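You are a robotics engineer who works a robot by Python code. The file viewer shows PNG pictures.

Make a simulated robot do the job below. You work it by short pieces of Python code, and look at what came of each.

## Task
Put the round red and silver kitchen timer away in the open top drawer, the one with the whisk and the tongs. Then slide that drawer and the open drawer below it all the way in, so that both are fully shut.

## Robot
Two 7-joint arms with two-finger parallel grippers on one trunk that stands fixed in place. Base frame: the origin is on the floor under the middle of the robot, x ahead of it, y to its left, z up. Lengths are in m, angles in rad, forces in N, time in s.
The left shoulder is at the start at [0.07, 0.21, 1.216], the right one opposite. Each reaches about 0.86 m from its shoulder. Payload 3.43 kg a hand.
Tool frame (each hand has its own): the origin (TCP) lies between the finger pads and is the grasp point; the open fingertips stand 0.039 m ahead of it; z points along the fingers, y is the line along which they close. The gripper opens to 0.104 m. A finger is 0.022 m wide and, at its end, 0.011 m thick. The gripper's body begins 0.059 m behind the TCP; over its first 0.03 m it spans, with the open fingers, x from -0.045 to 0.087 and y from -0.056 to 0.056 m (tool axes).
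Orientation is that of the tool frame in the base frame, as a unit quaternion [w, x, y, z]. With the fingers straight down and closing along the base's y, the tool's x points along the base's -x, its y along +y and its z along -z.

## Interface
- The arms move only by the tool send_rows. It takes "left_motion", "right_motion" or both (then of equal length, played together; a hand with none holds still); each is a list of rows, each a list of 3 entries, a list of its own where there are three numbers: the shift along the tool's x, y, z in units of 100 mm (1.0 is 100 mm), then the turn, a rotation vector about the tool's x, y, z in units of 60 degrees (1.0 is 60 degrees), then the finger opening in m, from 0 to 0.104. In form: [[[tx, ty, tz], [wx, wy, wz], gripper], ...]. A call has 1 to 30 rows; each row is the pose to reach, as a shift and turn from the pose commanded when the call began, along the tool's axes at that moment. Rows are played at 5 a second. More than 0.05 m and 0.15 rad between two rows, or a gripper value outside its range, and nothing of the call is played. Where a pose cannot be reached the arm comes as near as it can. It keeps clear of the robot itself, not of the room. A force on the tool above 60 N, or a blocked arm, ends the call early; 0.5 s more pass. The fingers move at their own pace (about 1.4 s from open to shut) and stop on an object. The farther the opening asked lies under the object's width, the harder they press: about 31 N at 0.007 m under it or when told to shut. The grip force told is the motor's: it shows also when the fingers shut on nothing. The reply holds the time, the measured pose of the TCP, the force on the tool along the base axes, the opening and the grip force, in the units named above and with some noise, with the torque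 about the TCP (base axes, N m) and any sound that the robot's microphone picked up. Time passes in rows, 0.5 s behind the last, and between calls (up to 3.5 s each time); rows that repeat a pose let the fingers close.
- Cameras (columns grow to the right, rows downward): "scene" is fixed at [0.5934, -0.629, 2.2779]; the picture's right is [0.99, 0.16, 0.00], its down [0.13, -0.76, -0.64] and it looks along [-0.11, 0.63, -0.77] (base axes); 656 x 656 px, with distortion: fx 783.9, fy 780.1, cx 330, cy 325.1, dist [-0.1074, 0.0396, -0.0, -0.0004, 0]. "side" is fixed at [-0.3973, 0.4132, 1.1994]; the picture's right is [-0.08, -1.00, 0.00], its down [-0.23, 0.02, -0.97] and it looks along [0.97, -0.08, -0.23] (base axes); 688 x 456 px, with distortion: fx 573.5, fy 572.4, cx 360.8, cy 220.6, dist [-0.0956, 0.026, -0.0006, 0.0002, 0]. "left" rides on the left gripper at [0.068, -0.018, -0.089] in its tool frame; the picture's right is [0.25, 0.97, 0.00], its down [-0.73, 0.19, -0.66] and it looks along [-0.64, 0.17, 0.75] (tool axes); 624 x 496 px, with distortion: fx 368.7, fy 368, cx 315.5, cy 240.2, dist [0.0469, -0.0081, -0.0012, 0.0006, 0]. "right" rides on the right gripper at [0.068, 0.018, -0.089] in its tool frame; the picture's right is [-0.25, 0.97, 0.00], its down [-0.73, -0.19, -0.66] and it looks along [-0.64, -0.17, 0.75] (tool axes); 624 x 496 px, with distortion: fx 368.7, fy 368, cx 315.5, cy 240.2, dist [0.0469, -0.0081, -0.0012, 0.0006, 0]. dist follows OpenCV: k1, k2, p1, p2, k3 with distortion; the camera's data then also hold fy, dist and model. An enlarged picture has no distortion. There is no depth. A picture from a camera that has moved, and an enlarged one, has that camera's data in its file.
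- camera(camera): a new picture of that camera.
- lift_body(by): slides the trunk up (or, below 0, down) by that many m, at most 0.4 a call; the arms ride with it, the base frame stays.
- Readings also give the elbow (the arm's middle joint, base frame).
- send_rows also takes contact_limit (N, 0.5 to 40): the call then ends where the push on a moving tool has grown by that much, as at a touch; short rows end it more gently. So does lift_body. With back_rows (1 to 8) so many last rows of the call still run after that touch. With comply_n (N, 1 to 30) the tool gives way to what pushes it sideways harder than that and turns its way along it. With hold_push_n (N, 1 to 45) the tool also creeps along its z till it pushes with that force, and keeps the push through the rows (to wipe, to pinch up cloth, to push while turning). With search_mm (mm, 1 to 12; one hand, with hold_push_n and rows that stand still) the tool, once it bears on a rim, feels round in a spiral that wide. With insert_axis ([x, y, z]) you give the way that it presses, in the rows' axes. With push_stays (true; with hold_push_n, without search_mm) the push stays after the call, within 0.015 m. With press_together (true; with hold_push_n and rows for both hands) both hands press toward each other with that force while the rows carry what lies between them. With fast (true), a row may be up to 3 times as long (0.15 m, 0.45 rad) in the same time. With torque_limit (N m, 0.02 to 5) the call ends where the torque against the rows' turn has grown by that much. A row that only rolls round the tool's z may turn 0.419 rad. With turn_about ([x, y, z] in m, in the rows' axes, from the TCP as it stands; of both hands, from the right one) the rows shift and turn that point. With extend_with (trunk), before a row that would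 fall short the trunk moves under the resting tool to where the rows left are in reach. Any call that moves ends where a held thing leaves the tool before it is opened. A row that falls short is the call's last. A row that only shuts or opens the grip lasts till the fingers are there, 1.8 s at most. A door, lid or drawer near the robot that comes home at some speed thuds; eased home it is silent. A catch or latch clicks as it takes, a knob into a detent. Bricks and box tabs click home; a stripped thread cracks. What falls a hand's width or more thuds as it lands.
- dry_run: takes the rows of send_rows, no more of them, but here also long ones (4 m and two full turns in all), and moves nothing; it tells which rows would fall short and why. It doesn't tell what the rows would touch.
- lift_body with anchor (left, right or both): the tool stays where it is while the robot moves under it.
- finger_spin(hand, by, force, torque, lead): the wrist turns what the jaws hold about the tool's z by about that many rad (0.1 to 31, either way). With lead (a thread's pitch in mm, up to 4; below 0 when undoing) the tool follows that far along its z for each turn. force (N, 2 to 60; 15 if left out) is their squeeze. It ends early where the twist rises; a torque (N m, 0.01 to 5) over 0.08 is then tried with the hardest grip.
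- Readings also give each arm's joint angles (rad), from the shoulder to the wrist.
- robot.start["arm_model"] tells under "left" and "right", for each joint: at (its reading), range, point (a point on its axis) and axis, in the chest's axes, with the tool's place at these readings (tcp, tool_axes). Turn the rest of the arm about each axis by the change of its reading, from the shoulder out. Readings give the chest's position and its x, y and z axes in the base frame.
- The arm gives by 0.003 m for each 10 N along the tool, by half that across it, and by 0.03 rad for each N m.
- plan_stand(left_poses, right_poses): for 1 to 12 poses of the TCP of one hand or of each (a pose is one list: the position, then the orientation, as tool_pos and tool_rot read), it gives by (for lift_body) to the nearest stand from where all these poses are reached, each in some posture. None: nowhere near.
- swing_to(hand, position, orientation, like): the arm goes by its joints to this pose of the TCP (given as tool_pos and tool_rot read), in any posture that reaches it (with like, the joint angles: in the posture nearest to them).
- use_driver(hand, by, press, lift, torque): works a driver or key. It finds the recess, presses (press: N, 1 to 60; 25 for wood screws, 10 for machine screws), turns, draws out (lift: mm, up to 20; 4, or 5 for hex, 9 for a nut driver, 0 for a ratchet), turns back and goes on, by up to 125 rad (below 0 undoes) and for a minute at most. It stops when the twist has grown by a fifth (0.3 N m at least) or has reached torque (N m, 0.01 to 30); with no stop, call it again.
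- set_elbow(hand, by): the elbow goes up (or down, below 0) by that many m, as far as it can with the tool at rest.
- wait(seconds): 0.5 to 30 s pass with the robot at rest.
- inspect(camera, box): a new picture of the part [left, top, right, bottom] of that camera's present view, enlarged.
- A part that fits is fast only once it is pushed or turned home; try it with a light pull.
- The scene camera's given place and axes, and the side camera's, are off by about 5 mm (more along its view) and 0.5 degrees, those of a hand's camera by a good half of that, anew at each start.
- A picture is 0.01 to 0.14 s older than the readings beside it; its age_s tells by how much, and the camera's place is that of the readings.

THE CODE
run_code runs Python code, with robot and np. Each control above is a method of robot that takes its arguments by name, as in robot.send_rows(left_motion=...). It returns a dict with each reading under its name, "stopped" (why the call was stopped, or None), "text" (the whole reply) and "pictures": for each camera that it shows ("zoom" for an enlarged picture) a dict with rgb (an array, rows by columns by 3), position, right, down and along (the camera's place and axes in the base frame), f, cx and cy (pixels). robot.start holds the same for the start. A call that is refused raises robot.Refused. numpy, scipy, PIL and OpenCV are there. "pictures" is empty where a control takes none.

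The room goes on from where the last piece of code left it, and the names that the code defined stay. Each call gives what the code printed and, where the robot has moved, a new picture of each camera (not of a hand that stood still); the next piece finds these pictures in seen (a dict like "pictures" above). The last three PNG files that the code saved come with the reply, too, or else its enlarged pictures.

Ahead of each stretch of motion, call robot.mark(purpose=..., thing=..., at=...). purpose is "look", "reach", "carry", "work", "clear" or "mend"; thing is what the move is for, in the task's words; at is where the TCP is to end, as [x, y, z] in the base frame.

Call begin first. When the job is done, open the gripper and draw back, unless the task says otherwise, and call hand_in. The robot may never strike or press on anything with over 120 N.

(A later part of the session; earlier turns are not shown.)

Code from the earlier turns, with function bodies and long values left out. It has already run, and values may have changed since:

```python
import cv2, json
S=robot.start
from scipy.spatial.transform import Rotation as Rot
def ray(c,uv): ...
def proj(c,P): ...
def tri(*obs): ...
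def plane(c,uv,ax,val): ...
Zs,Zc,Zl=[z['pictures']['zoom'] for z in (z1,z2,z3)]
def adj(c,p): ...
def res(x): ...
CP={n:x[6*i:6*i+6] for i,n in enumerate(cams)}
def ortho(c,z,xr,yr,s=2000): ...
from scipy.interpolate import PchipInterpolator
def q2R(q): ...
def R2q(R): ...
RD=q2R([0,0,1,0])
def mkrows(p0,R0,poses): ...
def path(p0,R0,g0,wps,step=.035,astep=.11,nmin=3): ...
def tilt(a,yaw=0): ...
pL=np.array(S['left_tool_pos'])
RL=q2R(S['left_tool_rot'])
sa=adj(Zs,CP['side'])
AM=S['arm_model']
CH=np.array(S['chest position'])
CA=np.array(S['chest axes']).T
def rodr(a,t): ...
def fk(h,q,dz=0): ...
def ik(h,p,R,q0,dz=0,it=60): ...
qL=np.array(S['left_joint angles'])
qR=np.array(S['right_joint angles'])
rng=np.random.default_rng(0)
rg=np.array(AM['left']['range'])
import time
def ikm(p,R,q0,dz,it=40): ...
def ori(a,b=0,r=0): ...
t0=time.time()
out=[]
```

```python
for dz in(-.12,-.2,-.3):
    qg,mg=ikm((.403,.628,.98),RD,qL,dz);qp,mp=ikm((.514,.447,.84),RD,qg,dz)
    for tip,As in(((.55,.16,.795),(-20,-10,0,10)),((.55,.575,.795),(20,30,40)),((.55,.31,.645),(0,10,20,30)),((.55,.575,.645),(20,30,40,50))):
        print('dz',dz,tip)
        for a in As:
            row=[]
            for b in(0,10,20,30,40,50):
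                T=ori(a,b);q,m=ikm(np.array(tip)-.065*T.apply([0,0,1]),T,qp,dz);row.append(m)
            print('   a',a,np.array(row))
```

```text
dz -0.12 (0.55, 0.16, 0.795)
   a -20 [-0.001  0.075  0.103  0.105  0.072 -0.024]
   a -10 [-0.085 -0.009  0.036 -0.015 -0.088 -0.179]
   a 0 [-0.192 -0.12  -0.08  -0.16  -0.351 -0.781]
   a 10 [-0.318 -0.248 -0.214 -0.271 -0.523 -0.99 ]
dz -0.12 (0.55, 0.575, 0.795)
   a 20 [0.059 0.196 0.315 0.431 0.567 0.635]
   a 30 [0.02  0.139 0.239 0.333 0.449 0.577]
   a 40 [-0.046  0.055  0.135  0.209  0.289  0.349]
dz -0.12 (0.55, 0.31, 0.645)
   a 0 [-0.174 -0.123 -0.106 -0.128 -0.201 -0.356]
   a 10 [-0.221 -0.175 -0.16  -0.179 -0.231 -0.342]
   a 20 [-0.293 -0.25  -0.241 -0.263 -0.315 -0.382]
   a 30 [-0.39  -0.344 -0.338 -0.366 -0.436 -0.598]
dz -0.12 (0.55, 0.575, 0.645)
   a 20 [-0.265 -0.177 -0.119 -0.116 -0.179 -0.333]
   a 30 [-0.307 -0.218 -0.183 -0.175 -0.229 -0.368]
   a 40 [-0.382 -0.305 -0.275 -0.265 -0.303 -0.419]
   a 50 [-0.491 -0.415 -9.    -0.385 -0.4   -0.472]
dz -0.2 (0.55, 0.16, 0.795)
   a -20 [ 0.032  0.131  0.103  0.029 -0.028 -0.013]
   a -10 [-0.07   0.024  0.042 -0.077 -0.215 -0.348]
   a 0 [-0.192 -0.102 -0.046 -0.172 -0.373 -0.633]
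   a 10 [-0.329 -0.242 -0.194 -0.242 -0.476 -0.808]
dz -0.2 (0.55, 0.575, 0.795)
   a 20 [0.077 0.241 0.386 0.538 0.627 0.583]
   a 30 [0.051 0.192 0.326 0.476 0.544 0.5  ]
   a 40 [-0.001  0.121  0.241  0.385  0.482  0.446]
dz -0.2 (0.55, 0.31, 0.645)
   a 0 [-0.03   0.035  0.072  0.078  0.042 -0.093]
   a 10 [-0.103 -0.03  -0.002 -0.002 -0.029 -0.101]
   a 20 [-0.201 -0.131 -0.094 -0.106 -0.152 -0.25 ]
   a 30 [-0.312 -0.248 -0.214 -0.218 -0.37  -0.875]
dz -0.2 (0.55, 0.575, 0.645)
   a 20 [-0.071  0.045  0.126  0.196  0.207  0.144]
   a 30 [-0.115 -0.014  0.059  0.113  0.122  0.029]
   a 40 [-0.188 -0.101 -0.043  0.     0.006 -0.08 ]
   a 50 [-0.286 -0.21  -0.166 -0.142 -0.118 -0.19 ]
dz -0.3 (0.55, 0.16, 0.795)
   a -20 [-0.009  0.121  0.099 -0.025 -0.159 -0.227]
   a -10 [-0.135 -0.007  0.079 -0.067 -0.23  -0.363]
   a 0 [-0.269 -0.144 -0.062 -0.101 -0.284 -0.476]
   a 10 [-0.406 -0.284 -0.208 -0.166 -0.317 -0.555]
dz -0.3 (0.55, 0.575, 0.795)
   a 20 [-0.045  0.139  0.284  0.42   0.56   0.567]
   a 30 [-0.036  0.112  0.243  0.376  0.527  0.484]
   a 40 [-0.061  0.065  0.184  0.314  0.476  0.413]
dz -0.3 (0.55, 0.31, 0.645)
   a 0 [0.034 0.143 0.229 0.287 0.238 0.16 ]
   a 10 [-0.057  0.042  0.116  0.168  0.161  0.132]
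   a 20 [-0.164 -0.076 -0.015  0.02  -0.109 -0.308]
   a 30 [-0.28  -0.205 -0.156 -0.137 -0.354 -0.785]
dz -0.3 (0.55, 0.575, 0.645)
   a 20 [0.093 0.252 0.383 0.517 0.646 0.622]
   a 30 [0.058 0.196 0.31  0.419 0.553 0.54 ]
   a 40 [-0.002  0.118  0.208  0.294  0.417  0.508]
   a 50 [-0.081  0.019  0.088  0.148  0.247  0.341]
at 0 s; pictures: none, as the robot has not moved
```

```python
rg0=rg.copy();rg[6]=[-20,20]
qB=np.array([2.148,0.558,2.183,1.37,0.704,0.639,2.647])
for dz in(-.1,-.2,-.3):
    q0,m0=ikm(pL+[0,0,dz],RD,qB,dz)
    qg,mg=ikm((.403,.628,.98),RD,qB,dz);ql,ml=ikm((.403,.628,1.05),RD,qg,dz);qp,mp=ikm((.514,.447,.84),RD,qg,dz)
    print('=====',dz,m0,q0,'\n',mg,ml,qg,'\n',mp,qp)
    for tip,As in(((.55,.16,.795),(0,10,20,30)),((.55,.575,.795),(20,30,40)),((.55,.31,.645),(10,20,30,40)),((.55,.575,.645),(30,40,50))):
        print('dz',dz,tip)
        for a in As:
            row=[];q7=[]
            for b in(-10,0,10,20,30,40):
                T=ori(a,b);q,m=ikm(np.array(tip)-.065*T.apply([0,0,1]),T,qp,dz);row.append(m);q7.append(q[6])
            print('   a',a,np.array(row),np.array(q7).round(1))
rg[:]=rg0
```

```text
===== -0.1 0.35272024224804766 [ 2.589 -0.049  1.793  1.896  0.989  0.897  2.703] 
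 0.5416040990516131 0.5142900647958912 [2.31  0.49  2.024 1.323 0.869 0.812 2.751] 
 0.41762837705391886 [1.889 0.071 2.148 1.464 1.003 0.376 3.162]
dz -0.1 (0.55, 0.16, 0.795)
   a 0 [ 0.015 -0.063 -0.113 -0.153 -0.187 -0.223] [3.9 3.6 3.5 3.5 3.4 3.5]
   a 10 [-0.074 -0.152 -0.209 -0.258 -0.303 -0.351] [3.9 3.7 3.6 3.6 3.6 3.7]
   a 20 [-0.15  -0.232 -0.295 -0.351 -0.402 -0.448] [3.9 3.7 3.6 3.6 3.7 3.8]
   a 30 [-0.218 -0.3   -0.367 -0.427 -0.479 -0.519] [3.9 3.7 3.6 3.7 3.7 3.9]
dz -0.1 (0.55, 0.575, 0.795)
   a 20 [0.48  0.503 0.463 0.473 0.525 0.471] [3.4 3.3 3.1 3.  2.8 2.6]
   a 30 [0.449 0.357 0.339 0.354 0.396 0.474] [3.5 3.2 3.1 3.  2.9 2.7]
   a 40 [0.314 0.262 0.249 0.263 0.298 0.359] [3.5 3.2 3.1 3.1 3.  2.9]
dz -0.1 (0.55, 0.31, 0.645)
   a 10 [0.181 0.1   0.064 0.045 0.037 0.031] [3.8 3.5 3.4 3.4 3.4 3.5]
   a 20 [ 0.081  0.011 -0.029 -0.054 -0.069 -0.081] [3.8 3.5 3.5 3.5 3.6 3.8]
   a 30 [ 0.008 -0.062 -0.106 -0.134 -0.15  -0.154] [3.7 3.6 3.5 3.6 3.7 3.9]
   a 40 [-0.043 -0.114 -0.161 -0.191 -0.205 -0.199] [3.7 3.6 3.6 3.6 3.7 3.9]
dz -0.1 (0.55, 0.575, 0.645)
   a 30 [0.512 0.413 0.361 0.352 0.363 0.382] [3.7 3.6 3.4 3.3 3.3 3.4]
   a 40 [0.483 0.315 0.276 0.267 0.276 0.292] [3.8 3.5 3.4 3.4 3.5 3.7]
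   a 50 [0.429 0.256 0.216 0.204 0.213 0.235] [4.  3.5 3.5 3.5 3.6 3.8]
===== -0.2 0.35272024224804727 [ 2.589 -0.049  1.793  1.896  0.989  0.897  2.703] 
 0.4570889684115844 0.3267078335390692 [2.51  0.489 2.03  1.18  0.903 1.092 2.849] 
 0.4165780323104804 [2.122 0.067 2.149 1.495 0.991 0.592 3.137]
dz -0.2 (0.55, 0.16, 0.795)
   a 0 [ 0.055 -0.05  -0.104 -0.146 -0.181 -0.212] [4.  3.7 3.5 3.4 3.4 3.4]
   a 10 [-0.045 -0.14  -0.2   -0.25  -0.295 -0.338] [4.  3.7 3.6 3.5 3.5 3.5]
   a 20 [-0.131 -0.224 -0.289 -0.346 -0.399 -0.45 ] [4.  3.7 3.6 3.5 3.6 3.6]
   a 30 [-0.208 -0.3   -0.369 -0.431 -0.49  -0.543] [4.3 3.7 3.6 3.6 3.6 3.7]
dz -0.2 (0.55, 0.575, 0.795)
   a 20 [0.457 0.5   0.457 0.466 0.519 0.504] [3.4 3.2 3.  2.9 2.7 2.5]
   a 30 [0.434 0.347 0.334 0.353 0.402 0.502] [3.3 3.1 2.9 2.8 2.7 2.5]
   a 40 [0.29  0.252 0.245 0.265 0.313 0.396] [3.3 3.  2.9 2.9 2.8 2.6]
dz -0.2 (0.55, 0.31, 0.645)
   a 10 [0.142 0.079 0.05  0.038 0.041 0.06 ] [3.6 3.4 3.3 3.2 3.2 3.1]
   a 20 [ 0.042 -0.015 -0.049 -0.069 -0.078 -0.081] [3.6 3.4 3.4 3.3 3.4 3.5]
   a 30 [-0.037 -0.096 -0.136 -0.163 -0.179 -0.188] [3.6 3.5 3.4 3.5 3.5 3.7]
   a 40 [-0.1   -0.16  -0.205 -0.237 -0.254 -0.255] [3.5 3.5 3.5 3.5 3.6 3.8]
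dz -0.2 (0.55, 0.575, 0.645)
   a 30 [0.476 0.367 0.343 0.352 0.385 0.438] [3.5 3.3 3.2 3.1 3.  2.9]
   a 40 [0.344 0.273 0.254 0.261 0.287 0.33 ] [3.6 3.3 3.2 3.2 3.2 3.2]
   a 50 [0.26  0.206 0.184 0.185 0.205 0.235] [3.5 3.3 3.3 3.3 3.3 3.5]
===== -0.3 0.3527202422480478 [ 2.589 -0.049  1.793  1.896  0.989  0.897  2.703] 
 0.2738064995498015 0.20136224443143558 [2.693 0.546 2.225 0.946 0.741 1.483 2.858] 
 0.3902315208218714 [2.327 0.092 2.175 1.408 1.016 0.847 3.204]
dz -0.3 (0.55, 0.16, 0.795)
   a 0 [-0.047  0.004 -0.074 -0.123 -0.162 -0.195] [4.2 3.9 3.6 3.5 3.4 3.3]
   a 10 [-0.032 -0.094 -0.167 -0.22  -0.265 -0.304] [4.3 3.8 3.6 3.5 3.4 3.4]
   a 20 [-0.032 -0.184 -0.256 -0.313 -0.363 -0.41 ] [4.3 3.8 3.6 3.5 3.5 3.4]
   a 30 [-0.043 -0.269 -0.34  -0.4   -0.456 -0.507] [4.4 3.7 3.5 3.5 3.5 3.5]
dz -0.3 (0.55, 0.575, 0.795)
   a 20 [0.344 0.533 0.465 0.453 0.483 0.561] [3.3 3.2 3.  2.8 2.7 2.5]
   a 30 [0.468 0.356 0.33  0.34  0.378 0.457] [3.3 3.1 2.9 2.8 2.6 2.5]
   a 40 [0.303 0.25  0.242 0.259 0.304 0.38 ] [3.3 2.9 2.8 2.7 2.6 2.4]
dz -0.3 (0.55, 0.31, 0.645)
   a 10 [0.14  0.075 0.047 0.037 0.045 0.078] [3.6 3.4 3.2 3.1 3.  2.9]
   a 20 [ 0.032 -0.022 -0.055 -0.072 -0.074 -0.059] [3.5 3.4 3.3 3.2 3.2 3.1]
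   a 30 [-0.055 -0.109 -0.147 -0.173 -0.185 -0.186] [3.5 3.4 3.3 3.3 3.3 3.4]
   a 40 [-0.127 -0.183 -0.226 -0.258 -0.277 -0.283] [3.4 3.4 3.4 3.4 3.5 3.6]
dz -0.3 (0.55, 0.575, 0.645)
   a 30 [0.436 0.35  0.337 0.355 0.402 0.5  ] [3.4 3.2 3.  2.9 2.8 2.6]
   a 40 [0.298 0.256 0.247 0.264 0.308 0.383] [3.3 3.1 3.  3.  2.9 2.7]
   a 50 [0.224 0.184 0.172 0.185 0.221 0.281] [3.2 3.1 3.1 3.1 3.  3. ]
at 0 s; pictures: none, as the robot has not moved
```

```python
dz=-.14
qg,mg=ikm((.403,.628,.98),RD,qL,dz);qp,mp=ikm((.514,.447,.84),RD,qg,dz);print(mg,mp,ikm((.403,.628,1.055),RD,qL,dz))
for xx in(.53,.57,.6,.64):
    print('x',xx)
    for a in(-15,-10,-5,0):
        row=[]
        for b in(10,15,20,25,30,35,40):
            T=ori(a,b);q,m=ikm(np.array((xx,.168,.795))-.07*T.apply([0,0,1]),T,qp,dz);row.append(m)
        print('  a',a,np.array(row))
pR=np.array(S['right_tool_pos']);RR0=q2R(S['right_tool_rot'])
print(robot.dry_run(right_motion=mkrows(pR,RR0,[((.46,-.13,1.229),RD,.104)]),left_motion=mkrows(pL,RL,[((.403,.628,1.195),RD,.09)]))['text'])
```

```text
0.2448231395041356 0.20894611718043832 (array([-0.488,  2.465, -0.265,  1.059, -1.151,  1.103,  1.434]), np.float64(0.10105316743579262))
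x 0.53
  a -15 [ 0.102  0.114  0.077  0.044  0.016 -0.005 -0.01 ]
  a -10 [ 0.05   0.072  0.022 -0.026 -0.075 -0.126 -0.175]
  a -5 [-0.007  0.018 -0.031 -0.094 -0.164 -0.244 -0.332]
  a 0 [-0.07  -0.047 -0.081 -0.158 -0.245 -0.35  -0.471]
x 0.57
  a -15 [0.041 0.076 0.102 0.113 0.09  0.074 0.068]
  a -10 [-0.007  0.027  0.053  0.071  0.032 -0.004 -0.037]
  a -5 [-0.06  -0.027 -0.002  0.015 -0.026 -0.081 -0.142]
  a 0 [-0.118 -0.086 -0.063 -0.047 -0.081 -0.153 -0.239]
x 0.6
  a -15 [-0.009  0.03   0.061  0.084  0.089  0.085  0.075]
  a -10 [-0.054 -0.016  0.015  0.038  0.052  0.054  0.041]
  a -5 [-0.105 -0.067 -0.037 -0.014 -0.     0.006 -0.025]
  a 0 [-0.16  -0.122 -0.093 -0.071 -0.058 -0.052 -0.095]
x 0.64
  a -15 [-0.085 -0.037 -0.     0.028  0.049  0.052  0.044]
  a -10 [-0.129 -0.08  -0.042 -0.014  0.007  0.019  0.019]
  a -5 [-0.178 -0.128 -0.089 -0.061 -0.04  -0.027 -0.022]
  a 0 [-0.233 -0.18  -0.142 -0.112 -0.091 -0.078 -0.071]
every row is in reach
at 0 s; pictures: scene, side
```

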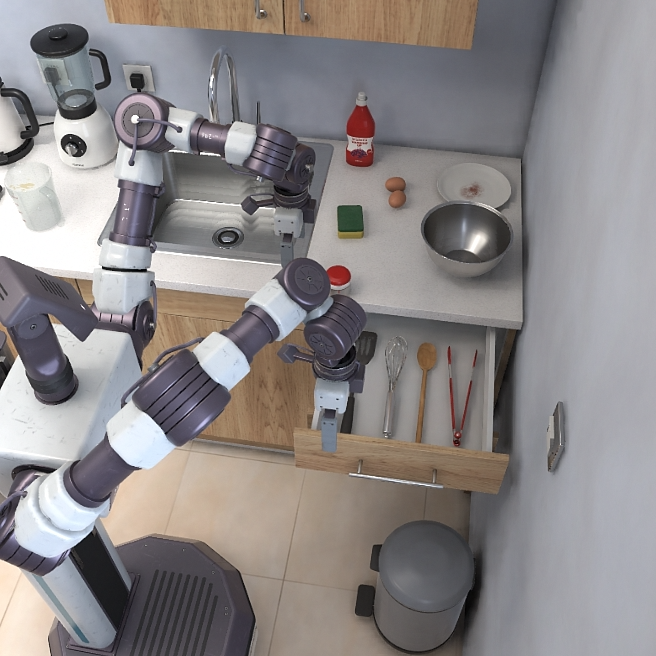

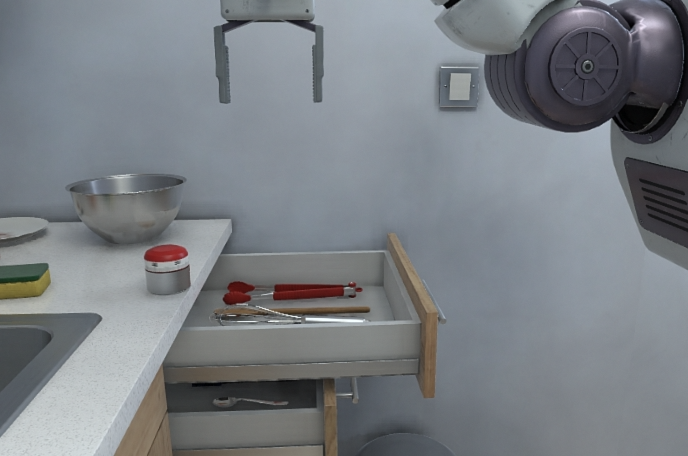

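```python
ST={}
def upd(r):
    ST['r']=r;ST['p']=np.array(r['left_tool_pos']);ST['R']=q2R(r['left_tool_rot']);ST['q']=np.array(r['left_joint angles'])
robot.mark(purpose='reach',thing='kitchen timer',at=[.403,.628,1.05])
r=robot.lift_body(by=-.14);upd(r);print(r['text'])
pR=np.array(r['right_tool_pos']);RR0=q2R(r['right_tool_rot'])
pr=path(pR,RR0,.104,[((.46,-.13,pR[2]),RD,.104)])
pl=path(ST['p'],ST['R'],.104,[((.403,.628,1.05),RD,.088)],nmin=len(pr))
lm,rm=mkrows(ST['p'],ST['R'],pl),mkrows(pR,RR0,pr)
d=robot.dry_run(left_motion=lm,right_motion=rm)['text'];print(d)
if 'every row' in d:
    r=robot.send_rows(left_motion=lm,right_motion=rm);upd(r);ST['g']=.088;print(r['text'])
    za=robot.inspect(camera='side',box=[80,135,260,305]);Zf2=za['pictures']['zoom']
```

```text
clock: 2.4
left_tool_pos: [0.3399, 0.4651, 1.0762]
left_tool_rot: [0.0, 0.0, 1.0, -0.001]
left_contact_force: [0.1, 0.4, -0.4]
left_torque: [0.0, 0.03, -0.02]
left_grip_width: 0.1042
left_grip_force: 0.0
left_joint angles: [0.026, 2.405, 0.066, 1.864, -1.351, 0.817, 1.977]
left_elbow: [0.0935, 0.4464, 1.3409]
right_tool_pos: [0.4808, 0.0808, 1.0912]
right_tool_rot: [0.0, 0.0, 1.0, -0.001]
right_contact_force: [0.0, -0.5, -0.6]
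right_torque: [0.03, -0.01, -0.01]
right_grip_width: 0.1039
right_grip_force: 0.1
right_joint angles: [2.414, -0.26, -2.005, 1.075, -1.464, 1.016, 2.768]
right_elbow: [0.3012, -0.0925, 1.3207]
trunk travel left (down, up): [-0.571, 0.369]
chest position: [0.002, 0.0018, 1.0762]
chest axes: [[1.0, 0.0, -0.0026], [0.0, 1.0, -0.0023], [0.0026, 0.0023, 1.0]]
every row is in reach
clock: 5.6
left_tool_pos: [0.4041, 0.6271, 1.0541]
left_tool_rot: [0.0, 0.001, 1.0, 0.004]
left_contact_force: [0.6, 0.2, -1.0]
left_torque: [-0.01, 0.0, 0.0]
left_grip_width: 0.0871
left_grip_force: 0.1
left_joint angles: [-0.456, 2.457, -0.251, 1.096, -1.162, 1.065, 1.443]
left_elbow: [0.215, 0.4384, 1.3071]
right_tool_pos: [0.4596, -0.132, 1.0891]
right_tool_rot: [0.0, 0.0, 1.0, -0.001]
right_contact_force: [-0.6, -0.4, -0.7]
right_torque: [0.03, 0.0, 0.01]
right_grip_width: 0.1039
right_grip_force: 0.0
right_joint angles: [2.566, 0.328, -2.121, 1.737, -1.278, 0.883, 2.843]
right_elbow: [0.2715, -0.3001, 1.3558]
left joints allow a turn about the tool's z of: [4.712, -1.745]
right joints allow a turn about the tool's z of: [0.175, -5.934]
trunk travel left (down, up): [-0.571, 0.369]
chest position: [0.0029, 0.0022, 1.0769]
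chest axes: [[1.0, 0.0, -0.0031], [0.0, 1.0, -0.0015], [0.0031, 0.0015, 1.0]]
at 6 s; pictures: scene, right, left, side, 021_zoom.png
```

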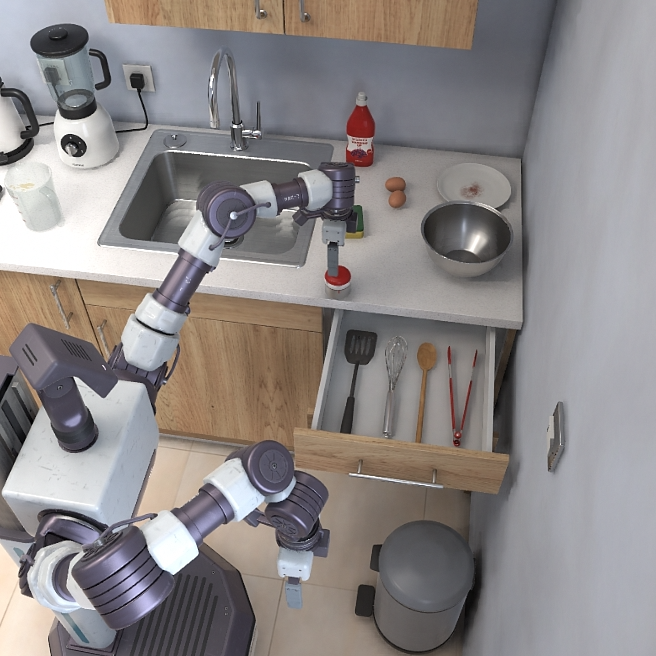

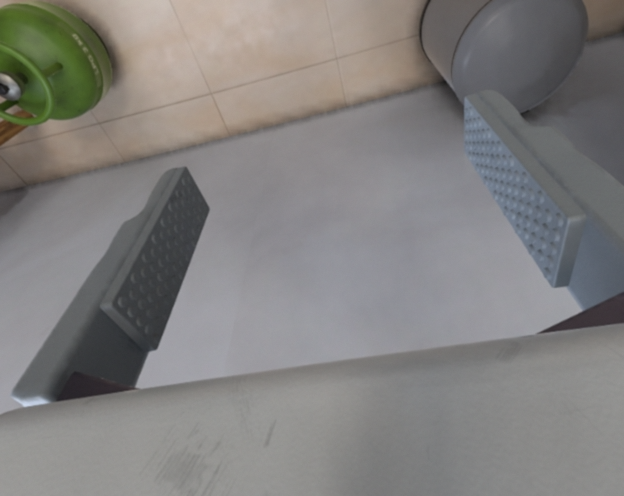

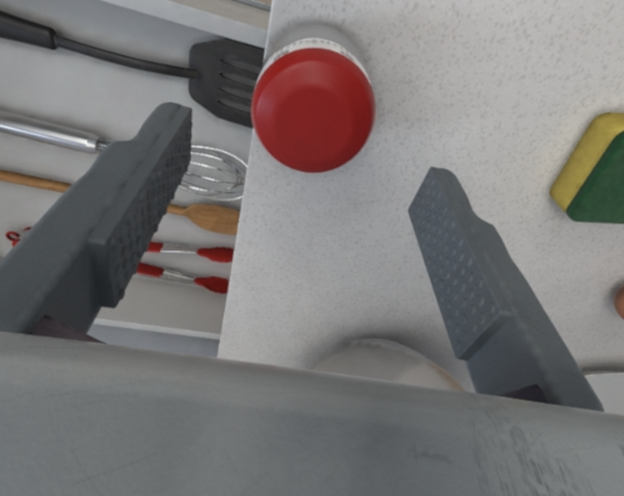

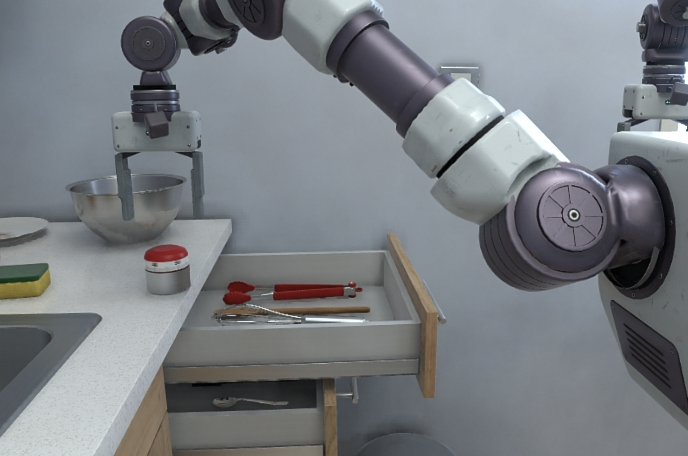

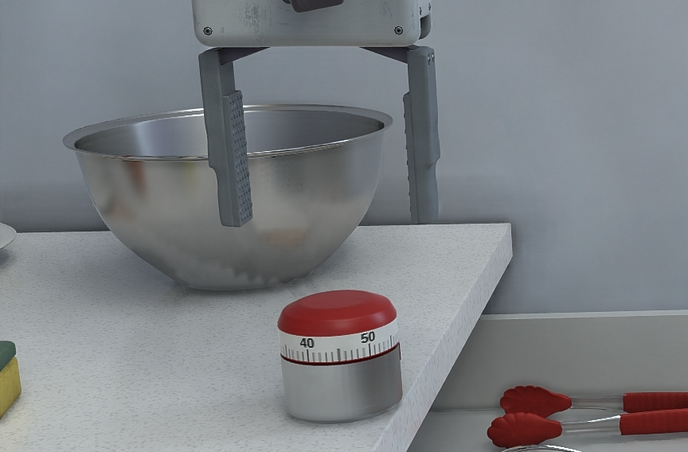

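```python
c=adj(Zf2,CP['side'])
print('tips',plane(c,(239,226),0,.393),plane(c,(412,223),0,.404))
print('timer sides',plane(c,(282,362),0,.403),plane(c,(400,352),0,.403),plane(c,(338,299),0,.403))
L=seen['left'];print(L['position'],L['along'])
im=L['rgb'].astype(int)
m=((im[...,0]>1.6*im[...,1])&(im[...,0]>70)).astype(np.uint8);m[:,:245]=0;m[180:]=0;m[:,390:]=0
cs=max(cv2.findContours(m,cv2.RETR_EXTERNAL,cv2.CHAIN_APPROX_NONE)[0],key=len)[:,0].astype(float)
for cam in(L,adj(L,CP['left'])):
  for z in(.958,.962,.966):
    P=np.array([plane(cam,uv,2,z) for uv in cs])[:,:2]
    s=np.linalg.lstsq(np.c_[2*P,np.ones(len(P))],(P**2).sum(1),rcond=None)[0];print(z,s[:2].round(4).tolist(),np.sqrt(s[2]+s[0]**2+s[1]**2))
  print('finger tips',[plane(cam,uv,2,1.0541-.039).tolist() for uv in((192,109),(190,160),(432,167),(409,209))])
print(robot.camera(camera='left')['text'])
```

```text
tips [0.393 0.672 1.016] [0.404 0.585 1.014]
timer sides [0.403 0.66  0.936] [0.403 0.596 0.941] [0.403 0.627 0.972]
[0.334 0.608 1.142] [ 0.635  0.17  -0.754]
0.958 [0.4085, 0.627] 0.031106845555777096
0.962 [0.4069, 0.6266] 0.03043359716350832
0.966 [0.4053, 0.6262] 0.02975568408003729
finger tips [[0.3933, 0.5801, 1.0151], [0.4135, 0.5799, 1.0151], [0.3935, 0.6709, 1.0151], [0.4144, 0.6706, 1.0151]]
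0.958 [0.4081, 0.628] 0.031117744283783916
0.962 [0.4065, 0.6276] 0.030445289204481328
0.966 [0.4049, 0.6272] 0.029770189697613476
finger tips [[0.3931, 0.581, 1.0151], [0.4134, 0.5809, 1.0151], [0.3933, 0.672, 1.0151], [0.4141, 0.6717, 1.0151]]
taken
at 6 s; pictures: none, as the robot has not moved
```

```python
def go(wps,hold=0,gend=None,step=.035,astep=.11,nmin=3,check=True,**kw):
    ps=path(ST['p'],ST['R'],ST['g'],wps,step,astep,nmin)
    for _ in range(hold):ps.append((ps[-1][0],ps[-1][1],ps[-1][2] if gend is None else gend))
    rows=mkrows(ST['p'],ST['R'],ps)
    if check:
        d=robot.dry_run(left_motion=rows)['text']
        if 'every row' not in d:print('NOT RUN',len(rows),d);return None
    r=robot.send_rows(left_motion=rows,**kw);upd(r);ST['g']=ps[-1][2]
    print('\n'.join(l for l in r['text'].split('\n') if not l.startswith(('right','chest axes'))));print()
    return r
robot.mark(purpose='reach',thing='kitchen timer',at=[.407,.6275,.96])
r=go([((.407,.6275,.961),RD,.088)],step=.025)
if r and not r['stopped'] and abs(ST['p'][2]-.96)<.006:
    r=robot.send_rows(left_motion=[[[0,0,0],[0,0,0],.053]]);upd(r);ST['g']=.053;print(r['text'])
za=robot.inspect(camera='side',box=[100,190,240,310]);Zf3=za['pictures']['zoom']
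```

```text
clock: 7.2
left_tool_pos: [0.4056, 0.628, 0.9587]
left_tool_rot: [0.001, 0.001, 1.0, -0.002]
left_contact_force: [-0.2, 0.1, 0.1]
left_torque: [0.01, 0.01, -0.03]
left_grip_width: 0.0871
left_grip_force: 0.0
left_joint angles: [-0.471, 2.271, -0.106, 1.257, -1.096, 0.787, 1.593]
left_elbow: [0.1997, 0.4815, 1.2663]
left joints allow a turn about the tool's z of: [5.236, -1.571]
trunk travel left (down, up): [-0.571, 0.369]
chest position: [0.003, 0.0025, 1.0769]

clock: 8.2
left_tool_pos: [0.405, 0.6271, 0.9578]
left_tool_rot: [0.0, 0.001, 1.0, -0.002]
left_contact_force: [-0.3, 0.2, 0.1]
left_mean force: [0.06, -0.26, 0.27]
left_torque: [0.03, -0.05, 0.04]
left_grip_width: 0.0616
left_grip_force: 24.9
left_joint angles: [-0.471, 2.269, -0.106, 1.257, -1.096, 0.785, 1.593]
left_elbow: [0.1997, 0.4815, 1.2663]
right_tool_pos: [0.46, -0.1316, 1.0889]
right_tool_rot: [0.0, 0.0, 1.0, -0.001]
right_contact_force: [-0.3, 0.6, 0.2]
right_mean force: [-0.02, 0.17, 0.12]
right_torque: [0.03, 0.02, 0.02]
right_grip_width: 0.1039
right_grip_force: 0.1
right_joint angles: [2.566, 0.33, -2.121, 1.737, -1.278, 0.883, 2.843]
right_elbow: [0.2715, -0.3001, 1.3558]
left joints allow a turn about the tool's z of: [5.236, -1.571]
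trunk travel left (down, up): [-0.571, 0.369]
chest position: [0.0032, 0.0026, 1.0769]
chest axes: [[1.0, 0.0, -0.0034], [0.0, 1.0, -0.0019], [0.0034, 0.0019, 1.0]]
at 8 s; pictures: scene, left, side, 027_zoom.png
```

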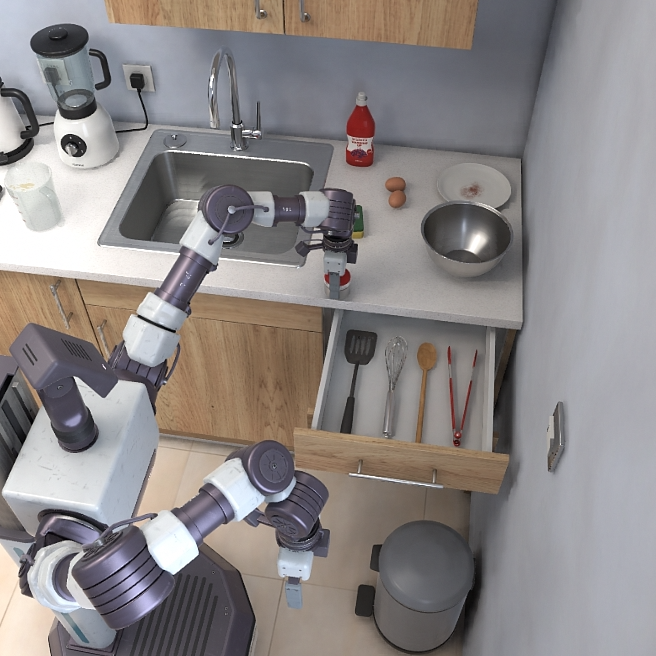

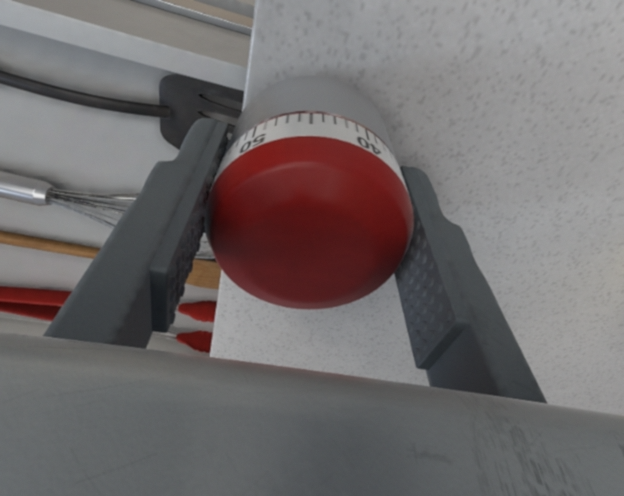

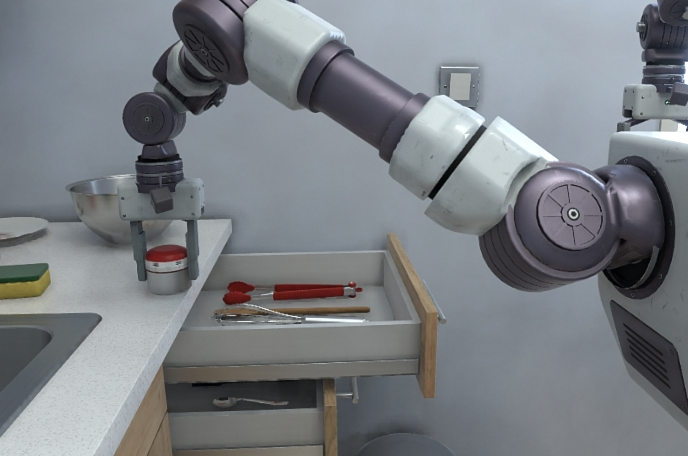

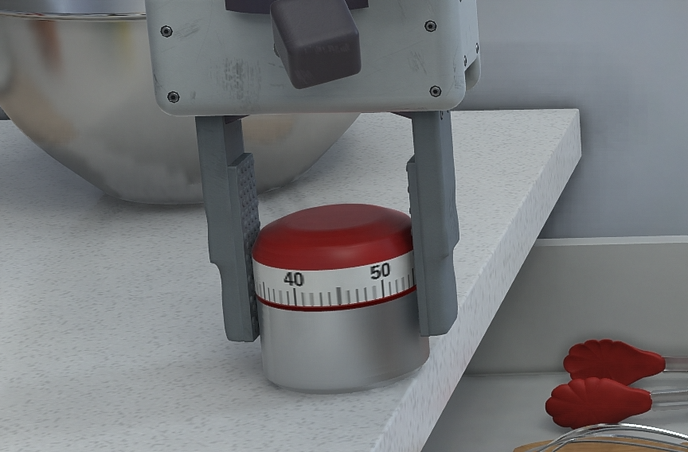

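```python
robot.mark(purpose='carry',thing='kitchen timer',at=[.513,.447,.816])
r=go([((.41,.62,.995),RD,.053),((.47,.52,.99),RD,.053),((.508,.455,.92),RD,.053),((.513,.447,.86),RD,.053)],step=.03)
za=robot.inspect(camera='scene',box=[300,320,440,460]);Zc2=za['pictures']['zoom']
```

```text
clock: 11.3
left_tool_pos: [0.5143, 0.4478, 0.8618]
left_tool_rot: [0.0, 0.001, 1.0, -0.002]
left_contact_force: [-0.6, -0.4, -1.0]
left_torque: [0.0, 0.06, -0.05]
left_grip_width: 0.0616
left_grip_force: 25.0
left_joint angles: [-0.859, 2.375, 0.382, 1.52, -0.939, 0.522, 2.192]
left_elbow: [0.2876, 0.4506, 1.2287]
left joints allow a turn about the tool's z of: [5.411, -0.873]
trunk travel left (down, up): [-0.571, 0.369]
chest position: [0.0044, 0.0017, 1.076]
at 11 s; pictures: scene, left, side, 031_zoom.png
```

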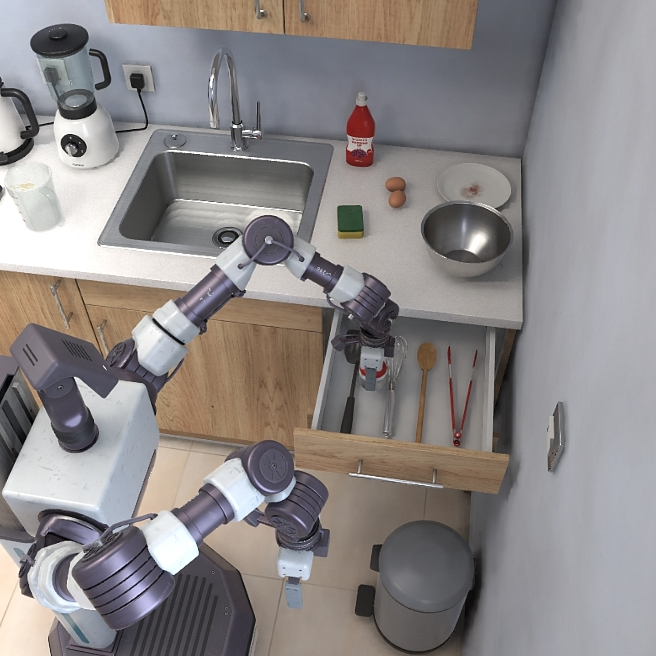

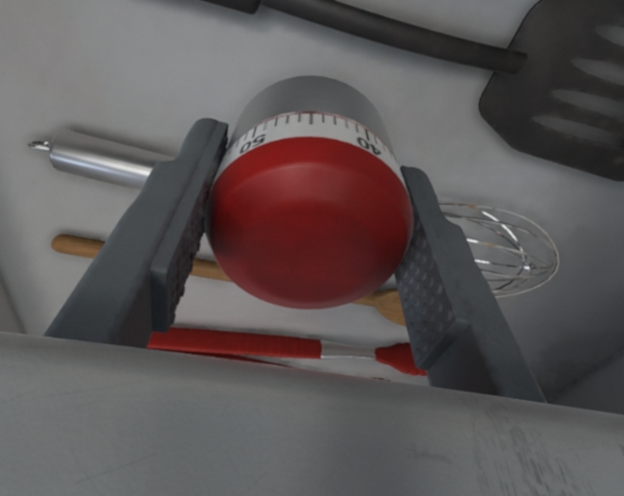

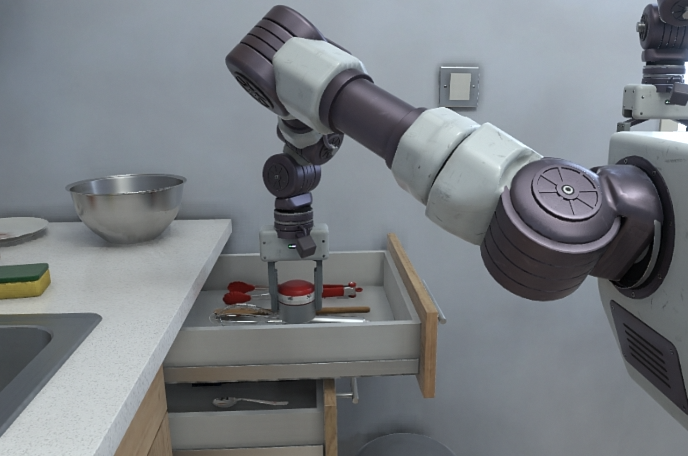

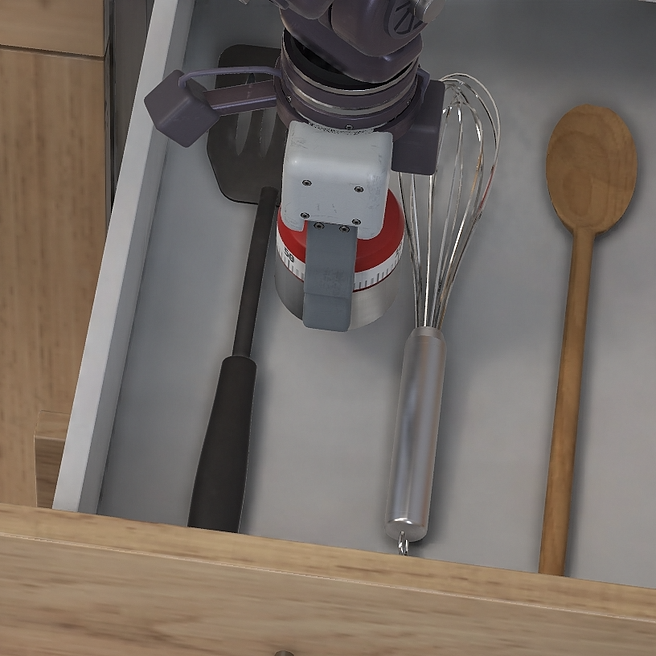

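```python
c=adj(Zc2,CP['scene']);L=adj(seen['left'],CP['left'])
print('timer edges',plane(c,(275,262),2,.835),plane(c,(400,275),2,.835))
print('whisk',plane(c,(405,350),2,.785),plane(c,(409,260),2,.79),plane(c,(388,500),2,.78))
print('spatula',plane(c,(263,280),2,.785),plane(c,(256,365),2,.785), tri((c,(256,365)),(L,(256,13))),tri((c,(403,552)),(L,(29,145))))
```

```text
timer edges [0.482 0.439 0.835] [0.544 0.441 0.835]
whisk [0.55  0.432 0.785] [0.546 0.485 0.79 ] [0.552 0.346 0.78 ]
spatula [0.474 0.464 0.785] [0.478 0.411 0.785] (array([0.478, 0.416, 0.779]), [0.0007, 0.0007]) (array([0.563, 0.317, 0.781]), [0.0002, 0.0002])
at 11 s; pictures: none, as the robot has not moved
```

```python
robot.mark(purpose='carry',thing='kitchen timer',at=[.513,.451,.816])
r=go([((.5132,.451,.808),RD,.053)],step=.008,contact_limit=3)
```

```text
clock: 14.1
left_tool_pos: [0.5124, 0.4491, 0.8148]
left_tool_rot: [-0.001, -0.003, 1.0, -0.002]
left_contact_force: [0.3, 0.3, -2.0]
left_torque: [-0.02, 0.03, -0.03]
left_grip_width: 0.0616
left_grip_force: 24.4
left_joint angles: [-0.963, 2.356, 0.398, 1.513, -0.871, 0.454, 2.218]
left_elbow: [0.2991, 0.4506, 1.2006]
left joints allow a turn about the tool's z of: [5.411, -0.873]
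trunk travel left (down, up): [-0.571, 0.369]
chest position: [0.0047, 0.0018, 1.0759]
stopped in row 9 (left hand): the force on the tool changed by as much as was asked; the commanded pose now lies on the row's line, as far along as the tool got
at 14 s; pictures: scene, left, side
```

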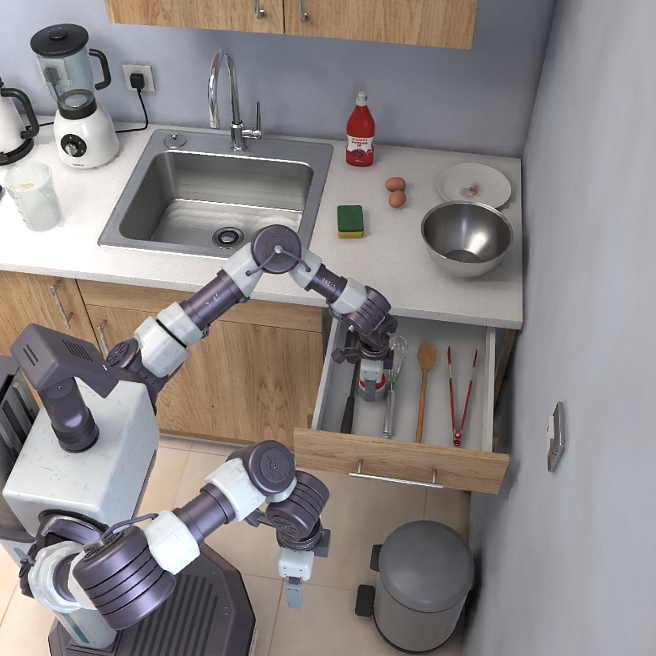

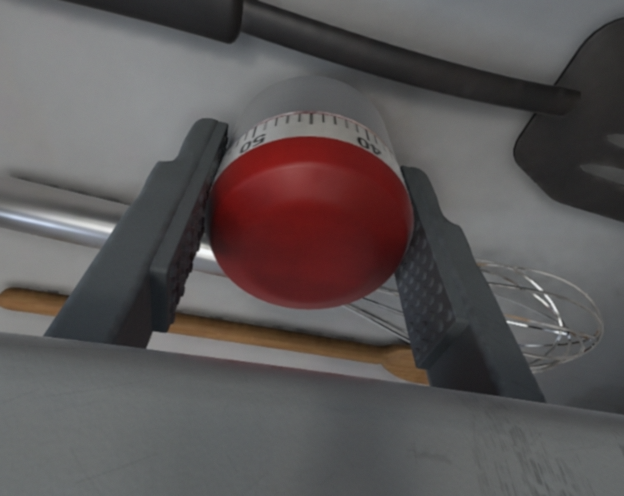

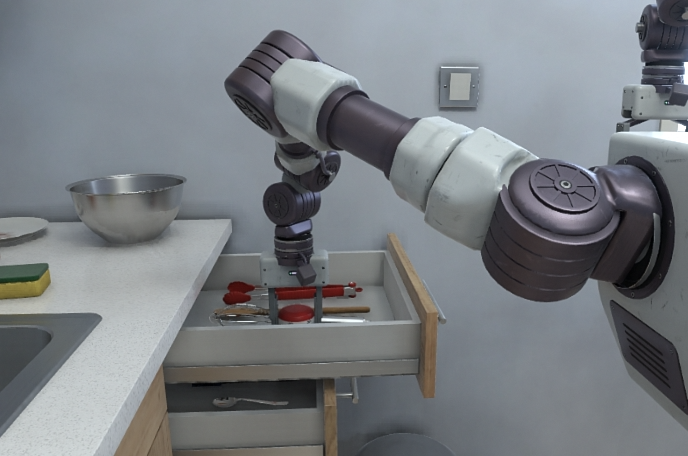

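```python
def boxpts(lo,hi,s=.006):
    g=[np.linspace(l,h,max(2,int((h-l)/s)+1)) for l,h in zip(lo,hi)];P=np.stack(np.meshgrid(*g),-1).reshape(-1,3)
    return P[(np.isclose(P,lo)|np.isclose(P,hi)).any(1)]
BODY=np.vstack([boxpts((-.022,-.056,-.108),(.022,.056,-.059)),boxpts((-.048,-.033,-.15),(.035,.033,-.085)),boxpts((.05,-.037,-.115),(.09,.0,-.075)),boxpts((-.045,-.045,-.25),(.045,.045,-.15),.012)])
def dbox(P,lo,hi):
    d=np.maximum(np.array(lo)-P,P-np.array(hi));return (np.linalg.norm(np.maximum(d,0),axis=1)+np.minimum(d.max(1),0)).min()
def pushpose(bar,T,g,over=.011,gap=0):
    # back of the +y finger lies on the bar
    return np.array(bar)-T.apply([0,g/2+.011+.006+gap,.039-over])
dz=-.14;res_=[]
for xx in(.52,.55,.58):
  for a in(-25,-20,-15,-10,-5,0):
    for b in(0,5,10,15,20,30):
      for g in(0,.03,.06,.09):
        T=ori(a,b);p=pushpose((xx,.199,.808),T,g,.009)
        cl=dbox(T.apply(BODY)+p,(.37,.237,.738),(.82,.255,.879))
        if cl<.004:continue
        q,m=ikm(p-[0,.008,0],T,ST['q'],dz);res_.append((round(m,3),round(cl,3),xx,a,b,g,q))
res_.sort(key=lambda s:-s[0])
for s in res_[:15]:print(*s)
print('panel')
for xx in(.42,.46,.5,.55):
  for a in(0,5,10):
    print(xx,a,np.array([ikm(np.array((xx,.215,.84))-.039*ori(a,b).apply([0,0,1]),ori(a,b),ST['q'],dz)[1] for b in(-10,-5,0,5,10,15,20,25)]))
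```

```text
0.1 0.011 0.52 -25 10 0.09 [-1.052  2.452  0.842  1.965 -0.598  0.194  2.896]
0.091 0.01 0.55 -25 20 0.09 [-1.061  2.452  0.819  2.    -0.531 -0.017  2.907]
0.087 0.005 0.52 -20 10 0.06 [-1.065  2.479  0.861  1.961 -0.685  0.163  2.891]
0.084 0.012 0.52 -25 5 0.09 [-1.068  2.48   0.853  1.882 -0.625  0.328  2.866]
0.083 0.01 0.55 -25 15 0.09 [-1.069  2.471  0.835  1.923 -0.561  0.124  2.885]
0.08 0.01 0.52 -25 15 0.09 [-1.041  2.431  0.828  2.044 -0.572  0.056  2.922]
0.07 0.011 0.55 -25 10 0.09 [-1.082  2.496  0.848  1.84  -0.591  0.262  2.858]
0.069 0.01 0.58 -25 30 0.09 [-1.083  2.47   0.784  2.02  -0.446 -0.237  2.905]
0.066 0.006 0.52 -25 0 0.06 [-1.078  2.5    0.814  1.789 -0.628  0.468  2.804]
0.066 0.018 0.52 -20 10 0.09 [-1.08   2.499  0.911  1.962 -0.716  0.157  2.921]
0.065 0.01 0.55 -25 30 0.09 [-1.057  2.44   0.77   2.135 -0.461 -0.31   2.937]
0.064 0.017 0.55 -20 20 0.09 [-1.088  2.498  0.889  1.997 -0.655 -0.054  2.935]
0.063 0.01 0.58 -25 20 0.09 [-1.089  2.492  0.826  1.878 -0.518  0.053  2.874]
0.058 0.01 0.52 -25 20 0.09 [-1.033  2.418  0.808  2.117 -0.544 -0.086  2.944]
0.058 0.007 0.52 -20 5 0.06 [-1.079  2.507  0.87   1.876 -0.712  0.296  2.856]
panel
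0.42 0 [ 0.029  0.043 -0.023 -0.088 -0.153 -0.207 -0.248 -0.283]
0.42 5 [-0.031 -0.003 -0.074 -0.147 -0.221 -0.288 -0.342 -0.395]
0.42 10 [-0.094 -0.068 -0.122 -0.201 -0.284 -0.362 -0.43  -0.5  ]
0.46 0 [-0.031  0.01   0.044  0.035 -0.027 -0.09  -0.153 -0.209]
0.46 5 [-0.087 -0.05  -0.018 -0.01  -0.079 -0.151 -0.226 -0.297]
0.46 10 [-0.147 -0.112 -0.084 -0.062 -0.127 -0.207 -0.292 -0.379]
0.5 0 [-0.101 -0.052 -0.01   0.026  0.056  0.034 -0.023 -0.081]
0.5 5 [-0.154 -0.107 -0.068 -0.034 -0.007 -0.011 -0.077 -0.147]
0.5 10 [-0.211 -0.166 -0.129 -0.098 -0.073 -0.055 -0.127 -0.207]
0.55 0 [-0.216 -0.146 -0.091 -0.046 -0.008  0.024  0.05   0.07 ]
0.55 5 [-0.268 -0.199 -0.144 -0.1   -0.063 -0.032 -0.008  0.01 ]
0.55 10 [-0.322 -0.254 -0.201 -0.157 -0.122 -0.093 -0.07  -0.054]
at 14 s; pictures: none, as the robot has not moved
```

```python
G=.09
def fing(g):
    f=np.vstack([boxpts((-.011,g/2,-.059),(.011,g/2+.014,.007),.004),boxpts((-.011,g/2,.007),(.011,g/2+.011,.039),.004)]);return np.vstack([f,f*[1,-1,1]])
def dbar(P,y,z):return np.linalg.norm(np.c_[np.maximum(0,np.maximum(.497-P[:,0],P[:,0]-.695)),P[:,1]-y,P[:,2]-z],axis=1).min()-.006
for a0,b0,xx in((-22,12,.53),(-18,12,.53),(-22,20,.55)):
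    T0=ori(a0,b0);pp=pushpose((xx,.199,.808),T0,G,.012,.010)
    wps=[((.5124,.449,.89),RD,G),((.515,.33,.96),ori(a0*.55,b0*.55),G),(pp-T0.apply([0,0,.112]),T0,G),(pp,T0,G)]
    ps=path(ST['p'],ST['R'],G,wps)
    push=[]
    for s in np.linspace(0,1,8)[1:]:
        T=ori(a0+(18-a0)*s,b0+(25-b0)*s);push.append((pushpose((xx,.199+.405*s,.808),T,G,.012),T,G))
    print(a0,b0,xx,pp,len(ps),robot.dry_run(left_motion=mkrows(ST['p'],ST['R'],ps+push))['text'])
    H=np.vstack([BODY,fing(G)])
    print(' front',np.array([dbox(R.apply(H)+p,(.37,.237,.738),(.82,.255,.879)) for p,R,g in ps]))
    print(' bar',np.array([dbar(R.apply(H)+p,.199,.808) for p,R,g in ps]))
    print(' timer',np.array([dbox(R.apply(H)+p,(.482,.418,.767),(.544,.48,.83)) for p,R,g in ps[:7]]))
    print(' counter',np.array([dbox(R.apply(H)+p,(-1,.5975,.88),(.85,1.2,.912)) for p,R,g in push]))
```

```text
-22 12 0.53 [0.524 0.142 0.859] 16 every row is in reach
 front [0.135 0.135 0.135 0.129 0.101 0.072 0.057 0.053 0.054 0.029 0.024 0.031 0.037 0.032 0.026 0.022]
 bar [0.186 0.188 0.192 0.189 0.173 0.155 0.14  0.128 0.122 0.111 0.096 0.089 0.069 0.036 0.014 0.01 ]
 timer [0.014 0.014 0.022 0.04  0.059 0.073 0.085]
 counter [0.309 0.266 0.221 0.171 0.12  0.069 0.019]
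-18 12 0.53 [0.524 0.139 0.855] 16 every row is in reach
 front [0.135 0.135 0.135 0.127 0.099 0.07  0.054 0.051 0.051 0.028 0.026 0.036 0.041 0.037 0.031 0.027]
 bar [0.186 0.188 0.192 0.189 0.172 0.152 0.137 0.124 0.118 0.109 0.095 0.09  0.071 0.037 0.014 0.01 ]
 timer [0.014 0.014 0.023 0.042 0.061 0.076 0.088]
 counter [0.318 0.272 0.224 0.173 0.121 0.069 0.019]
-22 20 0.55 [0.541 0.142 0.858] 16 every row is in reach
 front [0.135 0.135 0.135 0.129 0.101 0.072 0.056 0.053 0.052 0.026 0.02  0.029 0.036 0.032 0.026 0.022]
 bar [0.186 0.188 0.192 0.189 0.173 0.154 0.139 0.127 0.121 0.108 0.092 0.084 0.064 0.033 0.014 0.01 ]
 timer [0.014 0.014 0.022 0.04  0.059 0.073 0.085]
 counter [0.31  0.266 0.221 0.171 0.12  0.069 0.019]
at 14 s; pictures: scene, side
```

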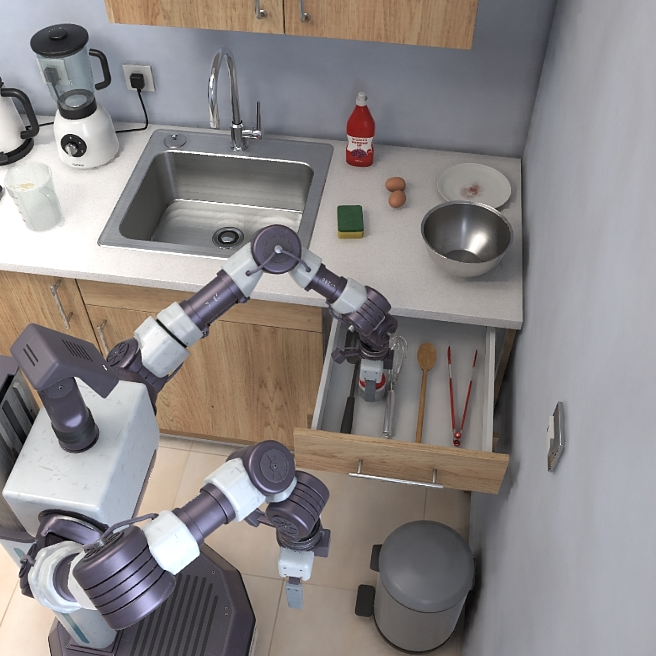

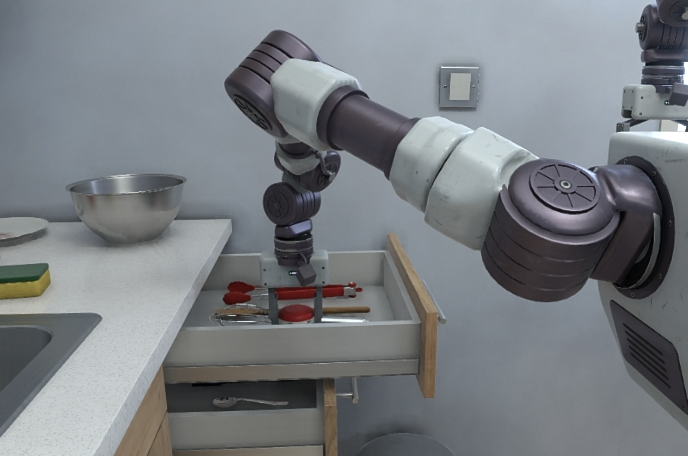

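```python
robot.mark(purpose='clear',thing='kitchen timer',at=[.512,.449,.815])
r=robot.send_rows(left_motion=[[[0,0,0],[0,0,0],G]]);upd(r);ST['g']=G;print(r['left_grip_width'],r['left_contact_force'],r['text'].split('\n')[-1])
a0,b0,xx=-20,14,.535
T0=ori(a0,b0);pp=pushpose((xx,.199,.808),T0,G,.012,.011)
if r['left_grip_width']>.08:
    robot.mark(purpose='reach',thing='top drawer',at=pp.tolist())
    r=go([((.5124,.449,.89),RD,G),((.515,.33,.963),ori(a0*.55,b0*.55),G),(pp-T0.apply([0,0,.116]),T0,G),(pp,T0,G)],step=.03)
    za=robot.inspect(camera='side',box=[370,220,520,360]);Zh=za['pictures']['zoom']
    za=robot.inspect(camera='scene',box=[280,320,520,520]);Zc3=za['pictures']['zoom']
```

```text
0.0901 [-0.2, -0.2, 0.5] chest axes: [[1.0, 0.0, -0.0038], [0.0, 1.0, -0.0013], [0.0038, 0.0013, 1.0]]
clock: 19.1
left_tool_pos: [0.5297, 0.1408, 0.8613]
left_tool_rot: [0.123, -0.018, 0.977, -0.173]
left_contact_force: [0.1, -0.2, -0.4]
left_torque: [-0.03, -0.03, 0.04]
left_grip_width: 0.0901
left_grip_force: 0.0
left_joint angles: [-1.018, 2.532, 0.815, 1.986, -0.616, 0.087, 2.951]
left_elbow: [0.3423, 0.3931, 1.2173]
left joints allow a turn about the tool's z of: [5.934, 0.0]
trunk travel left (down, up): [-0.571, 0.369]
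chest position: [0.0036, 0.0001, 1.0758]
at 19 s; pictures: scene, left, side, 043_zoom.png, 044_zoom.png
```

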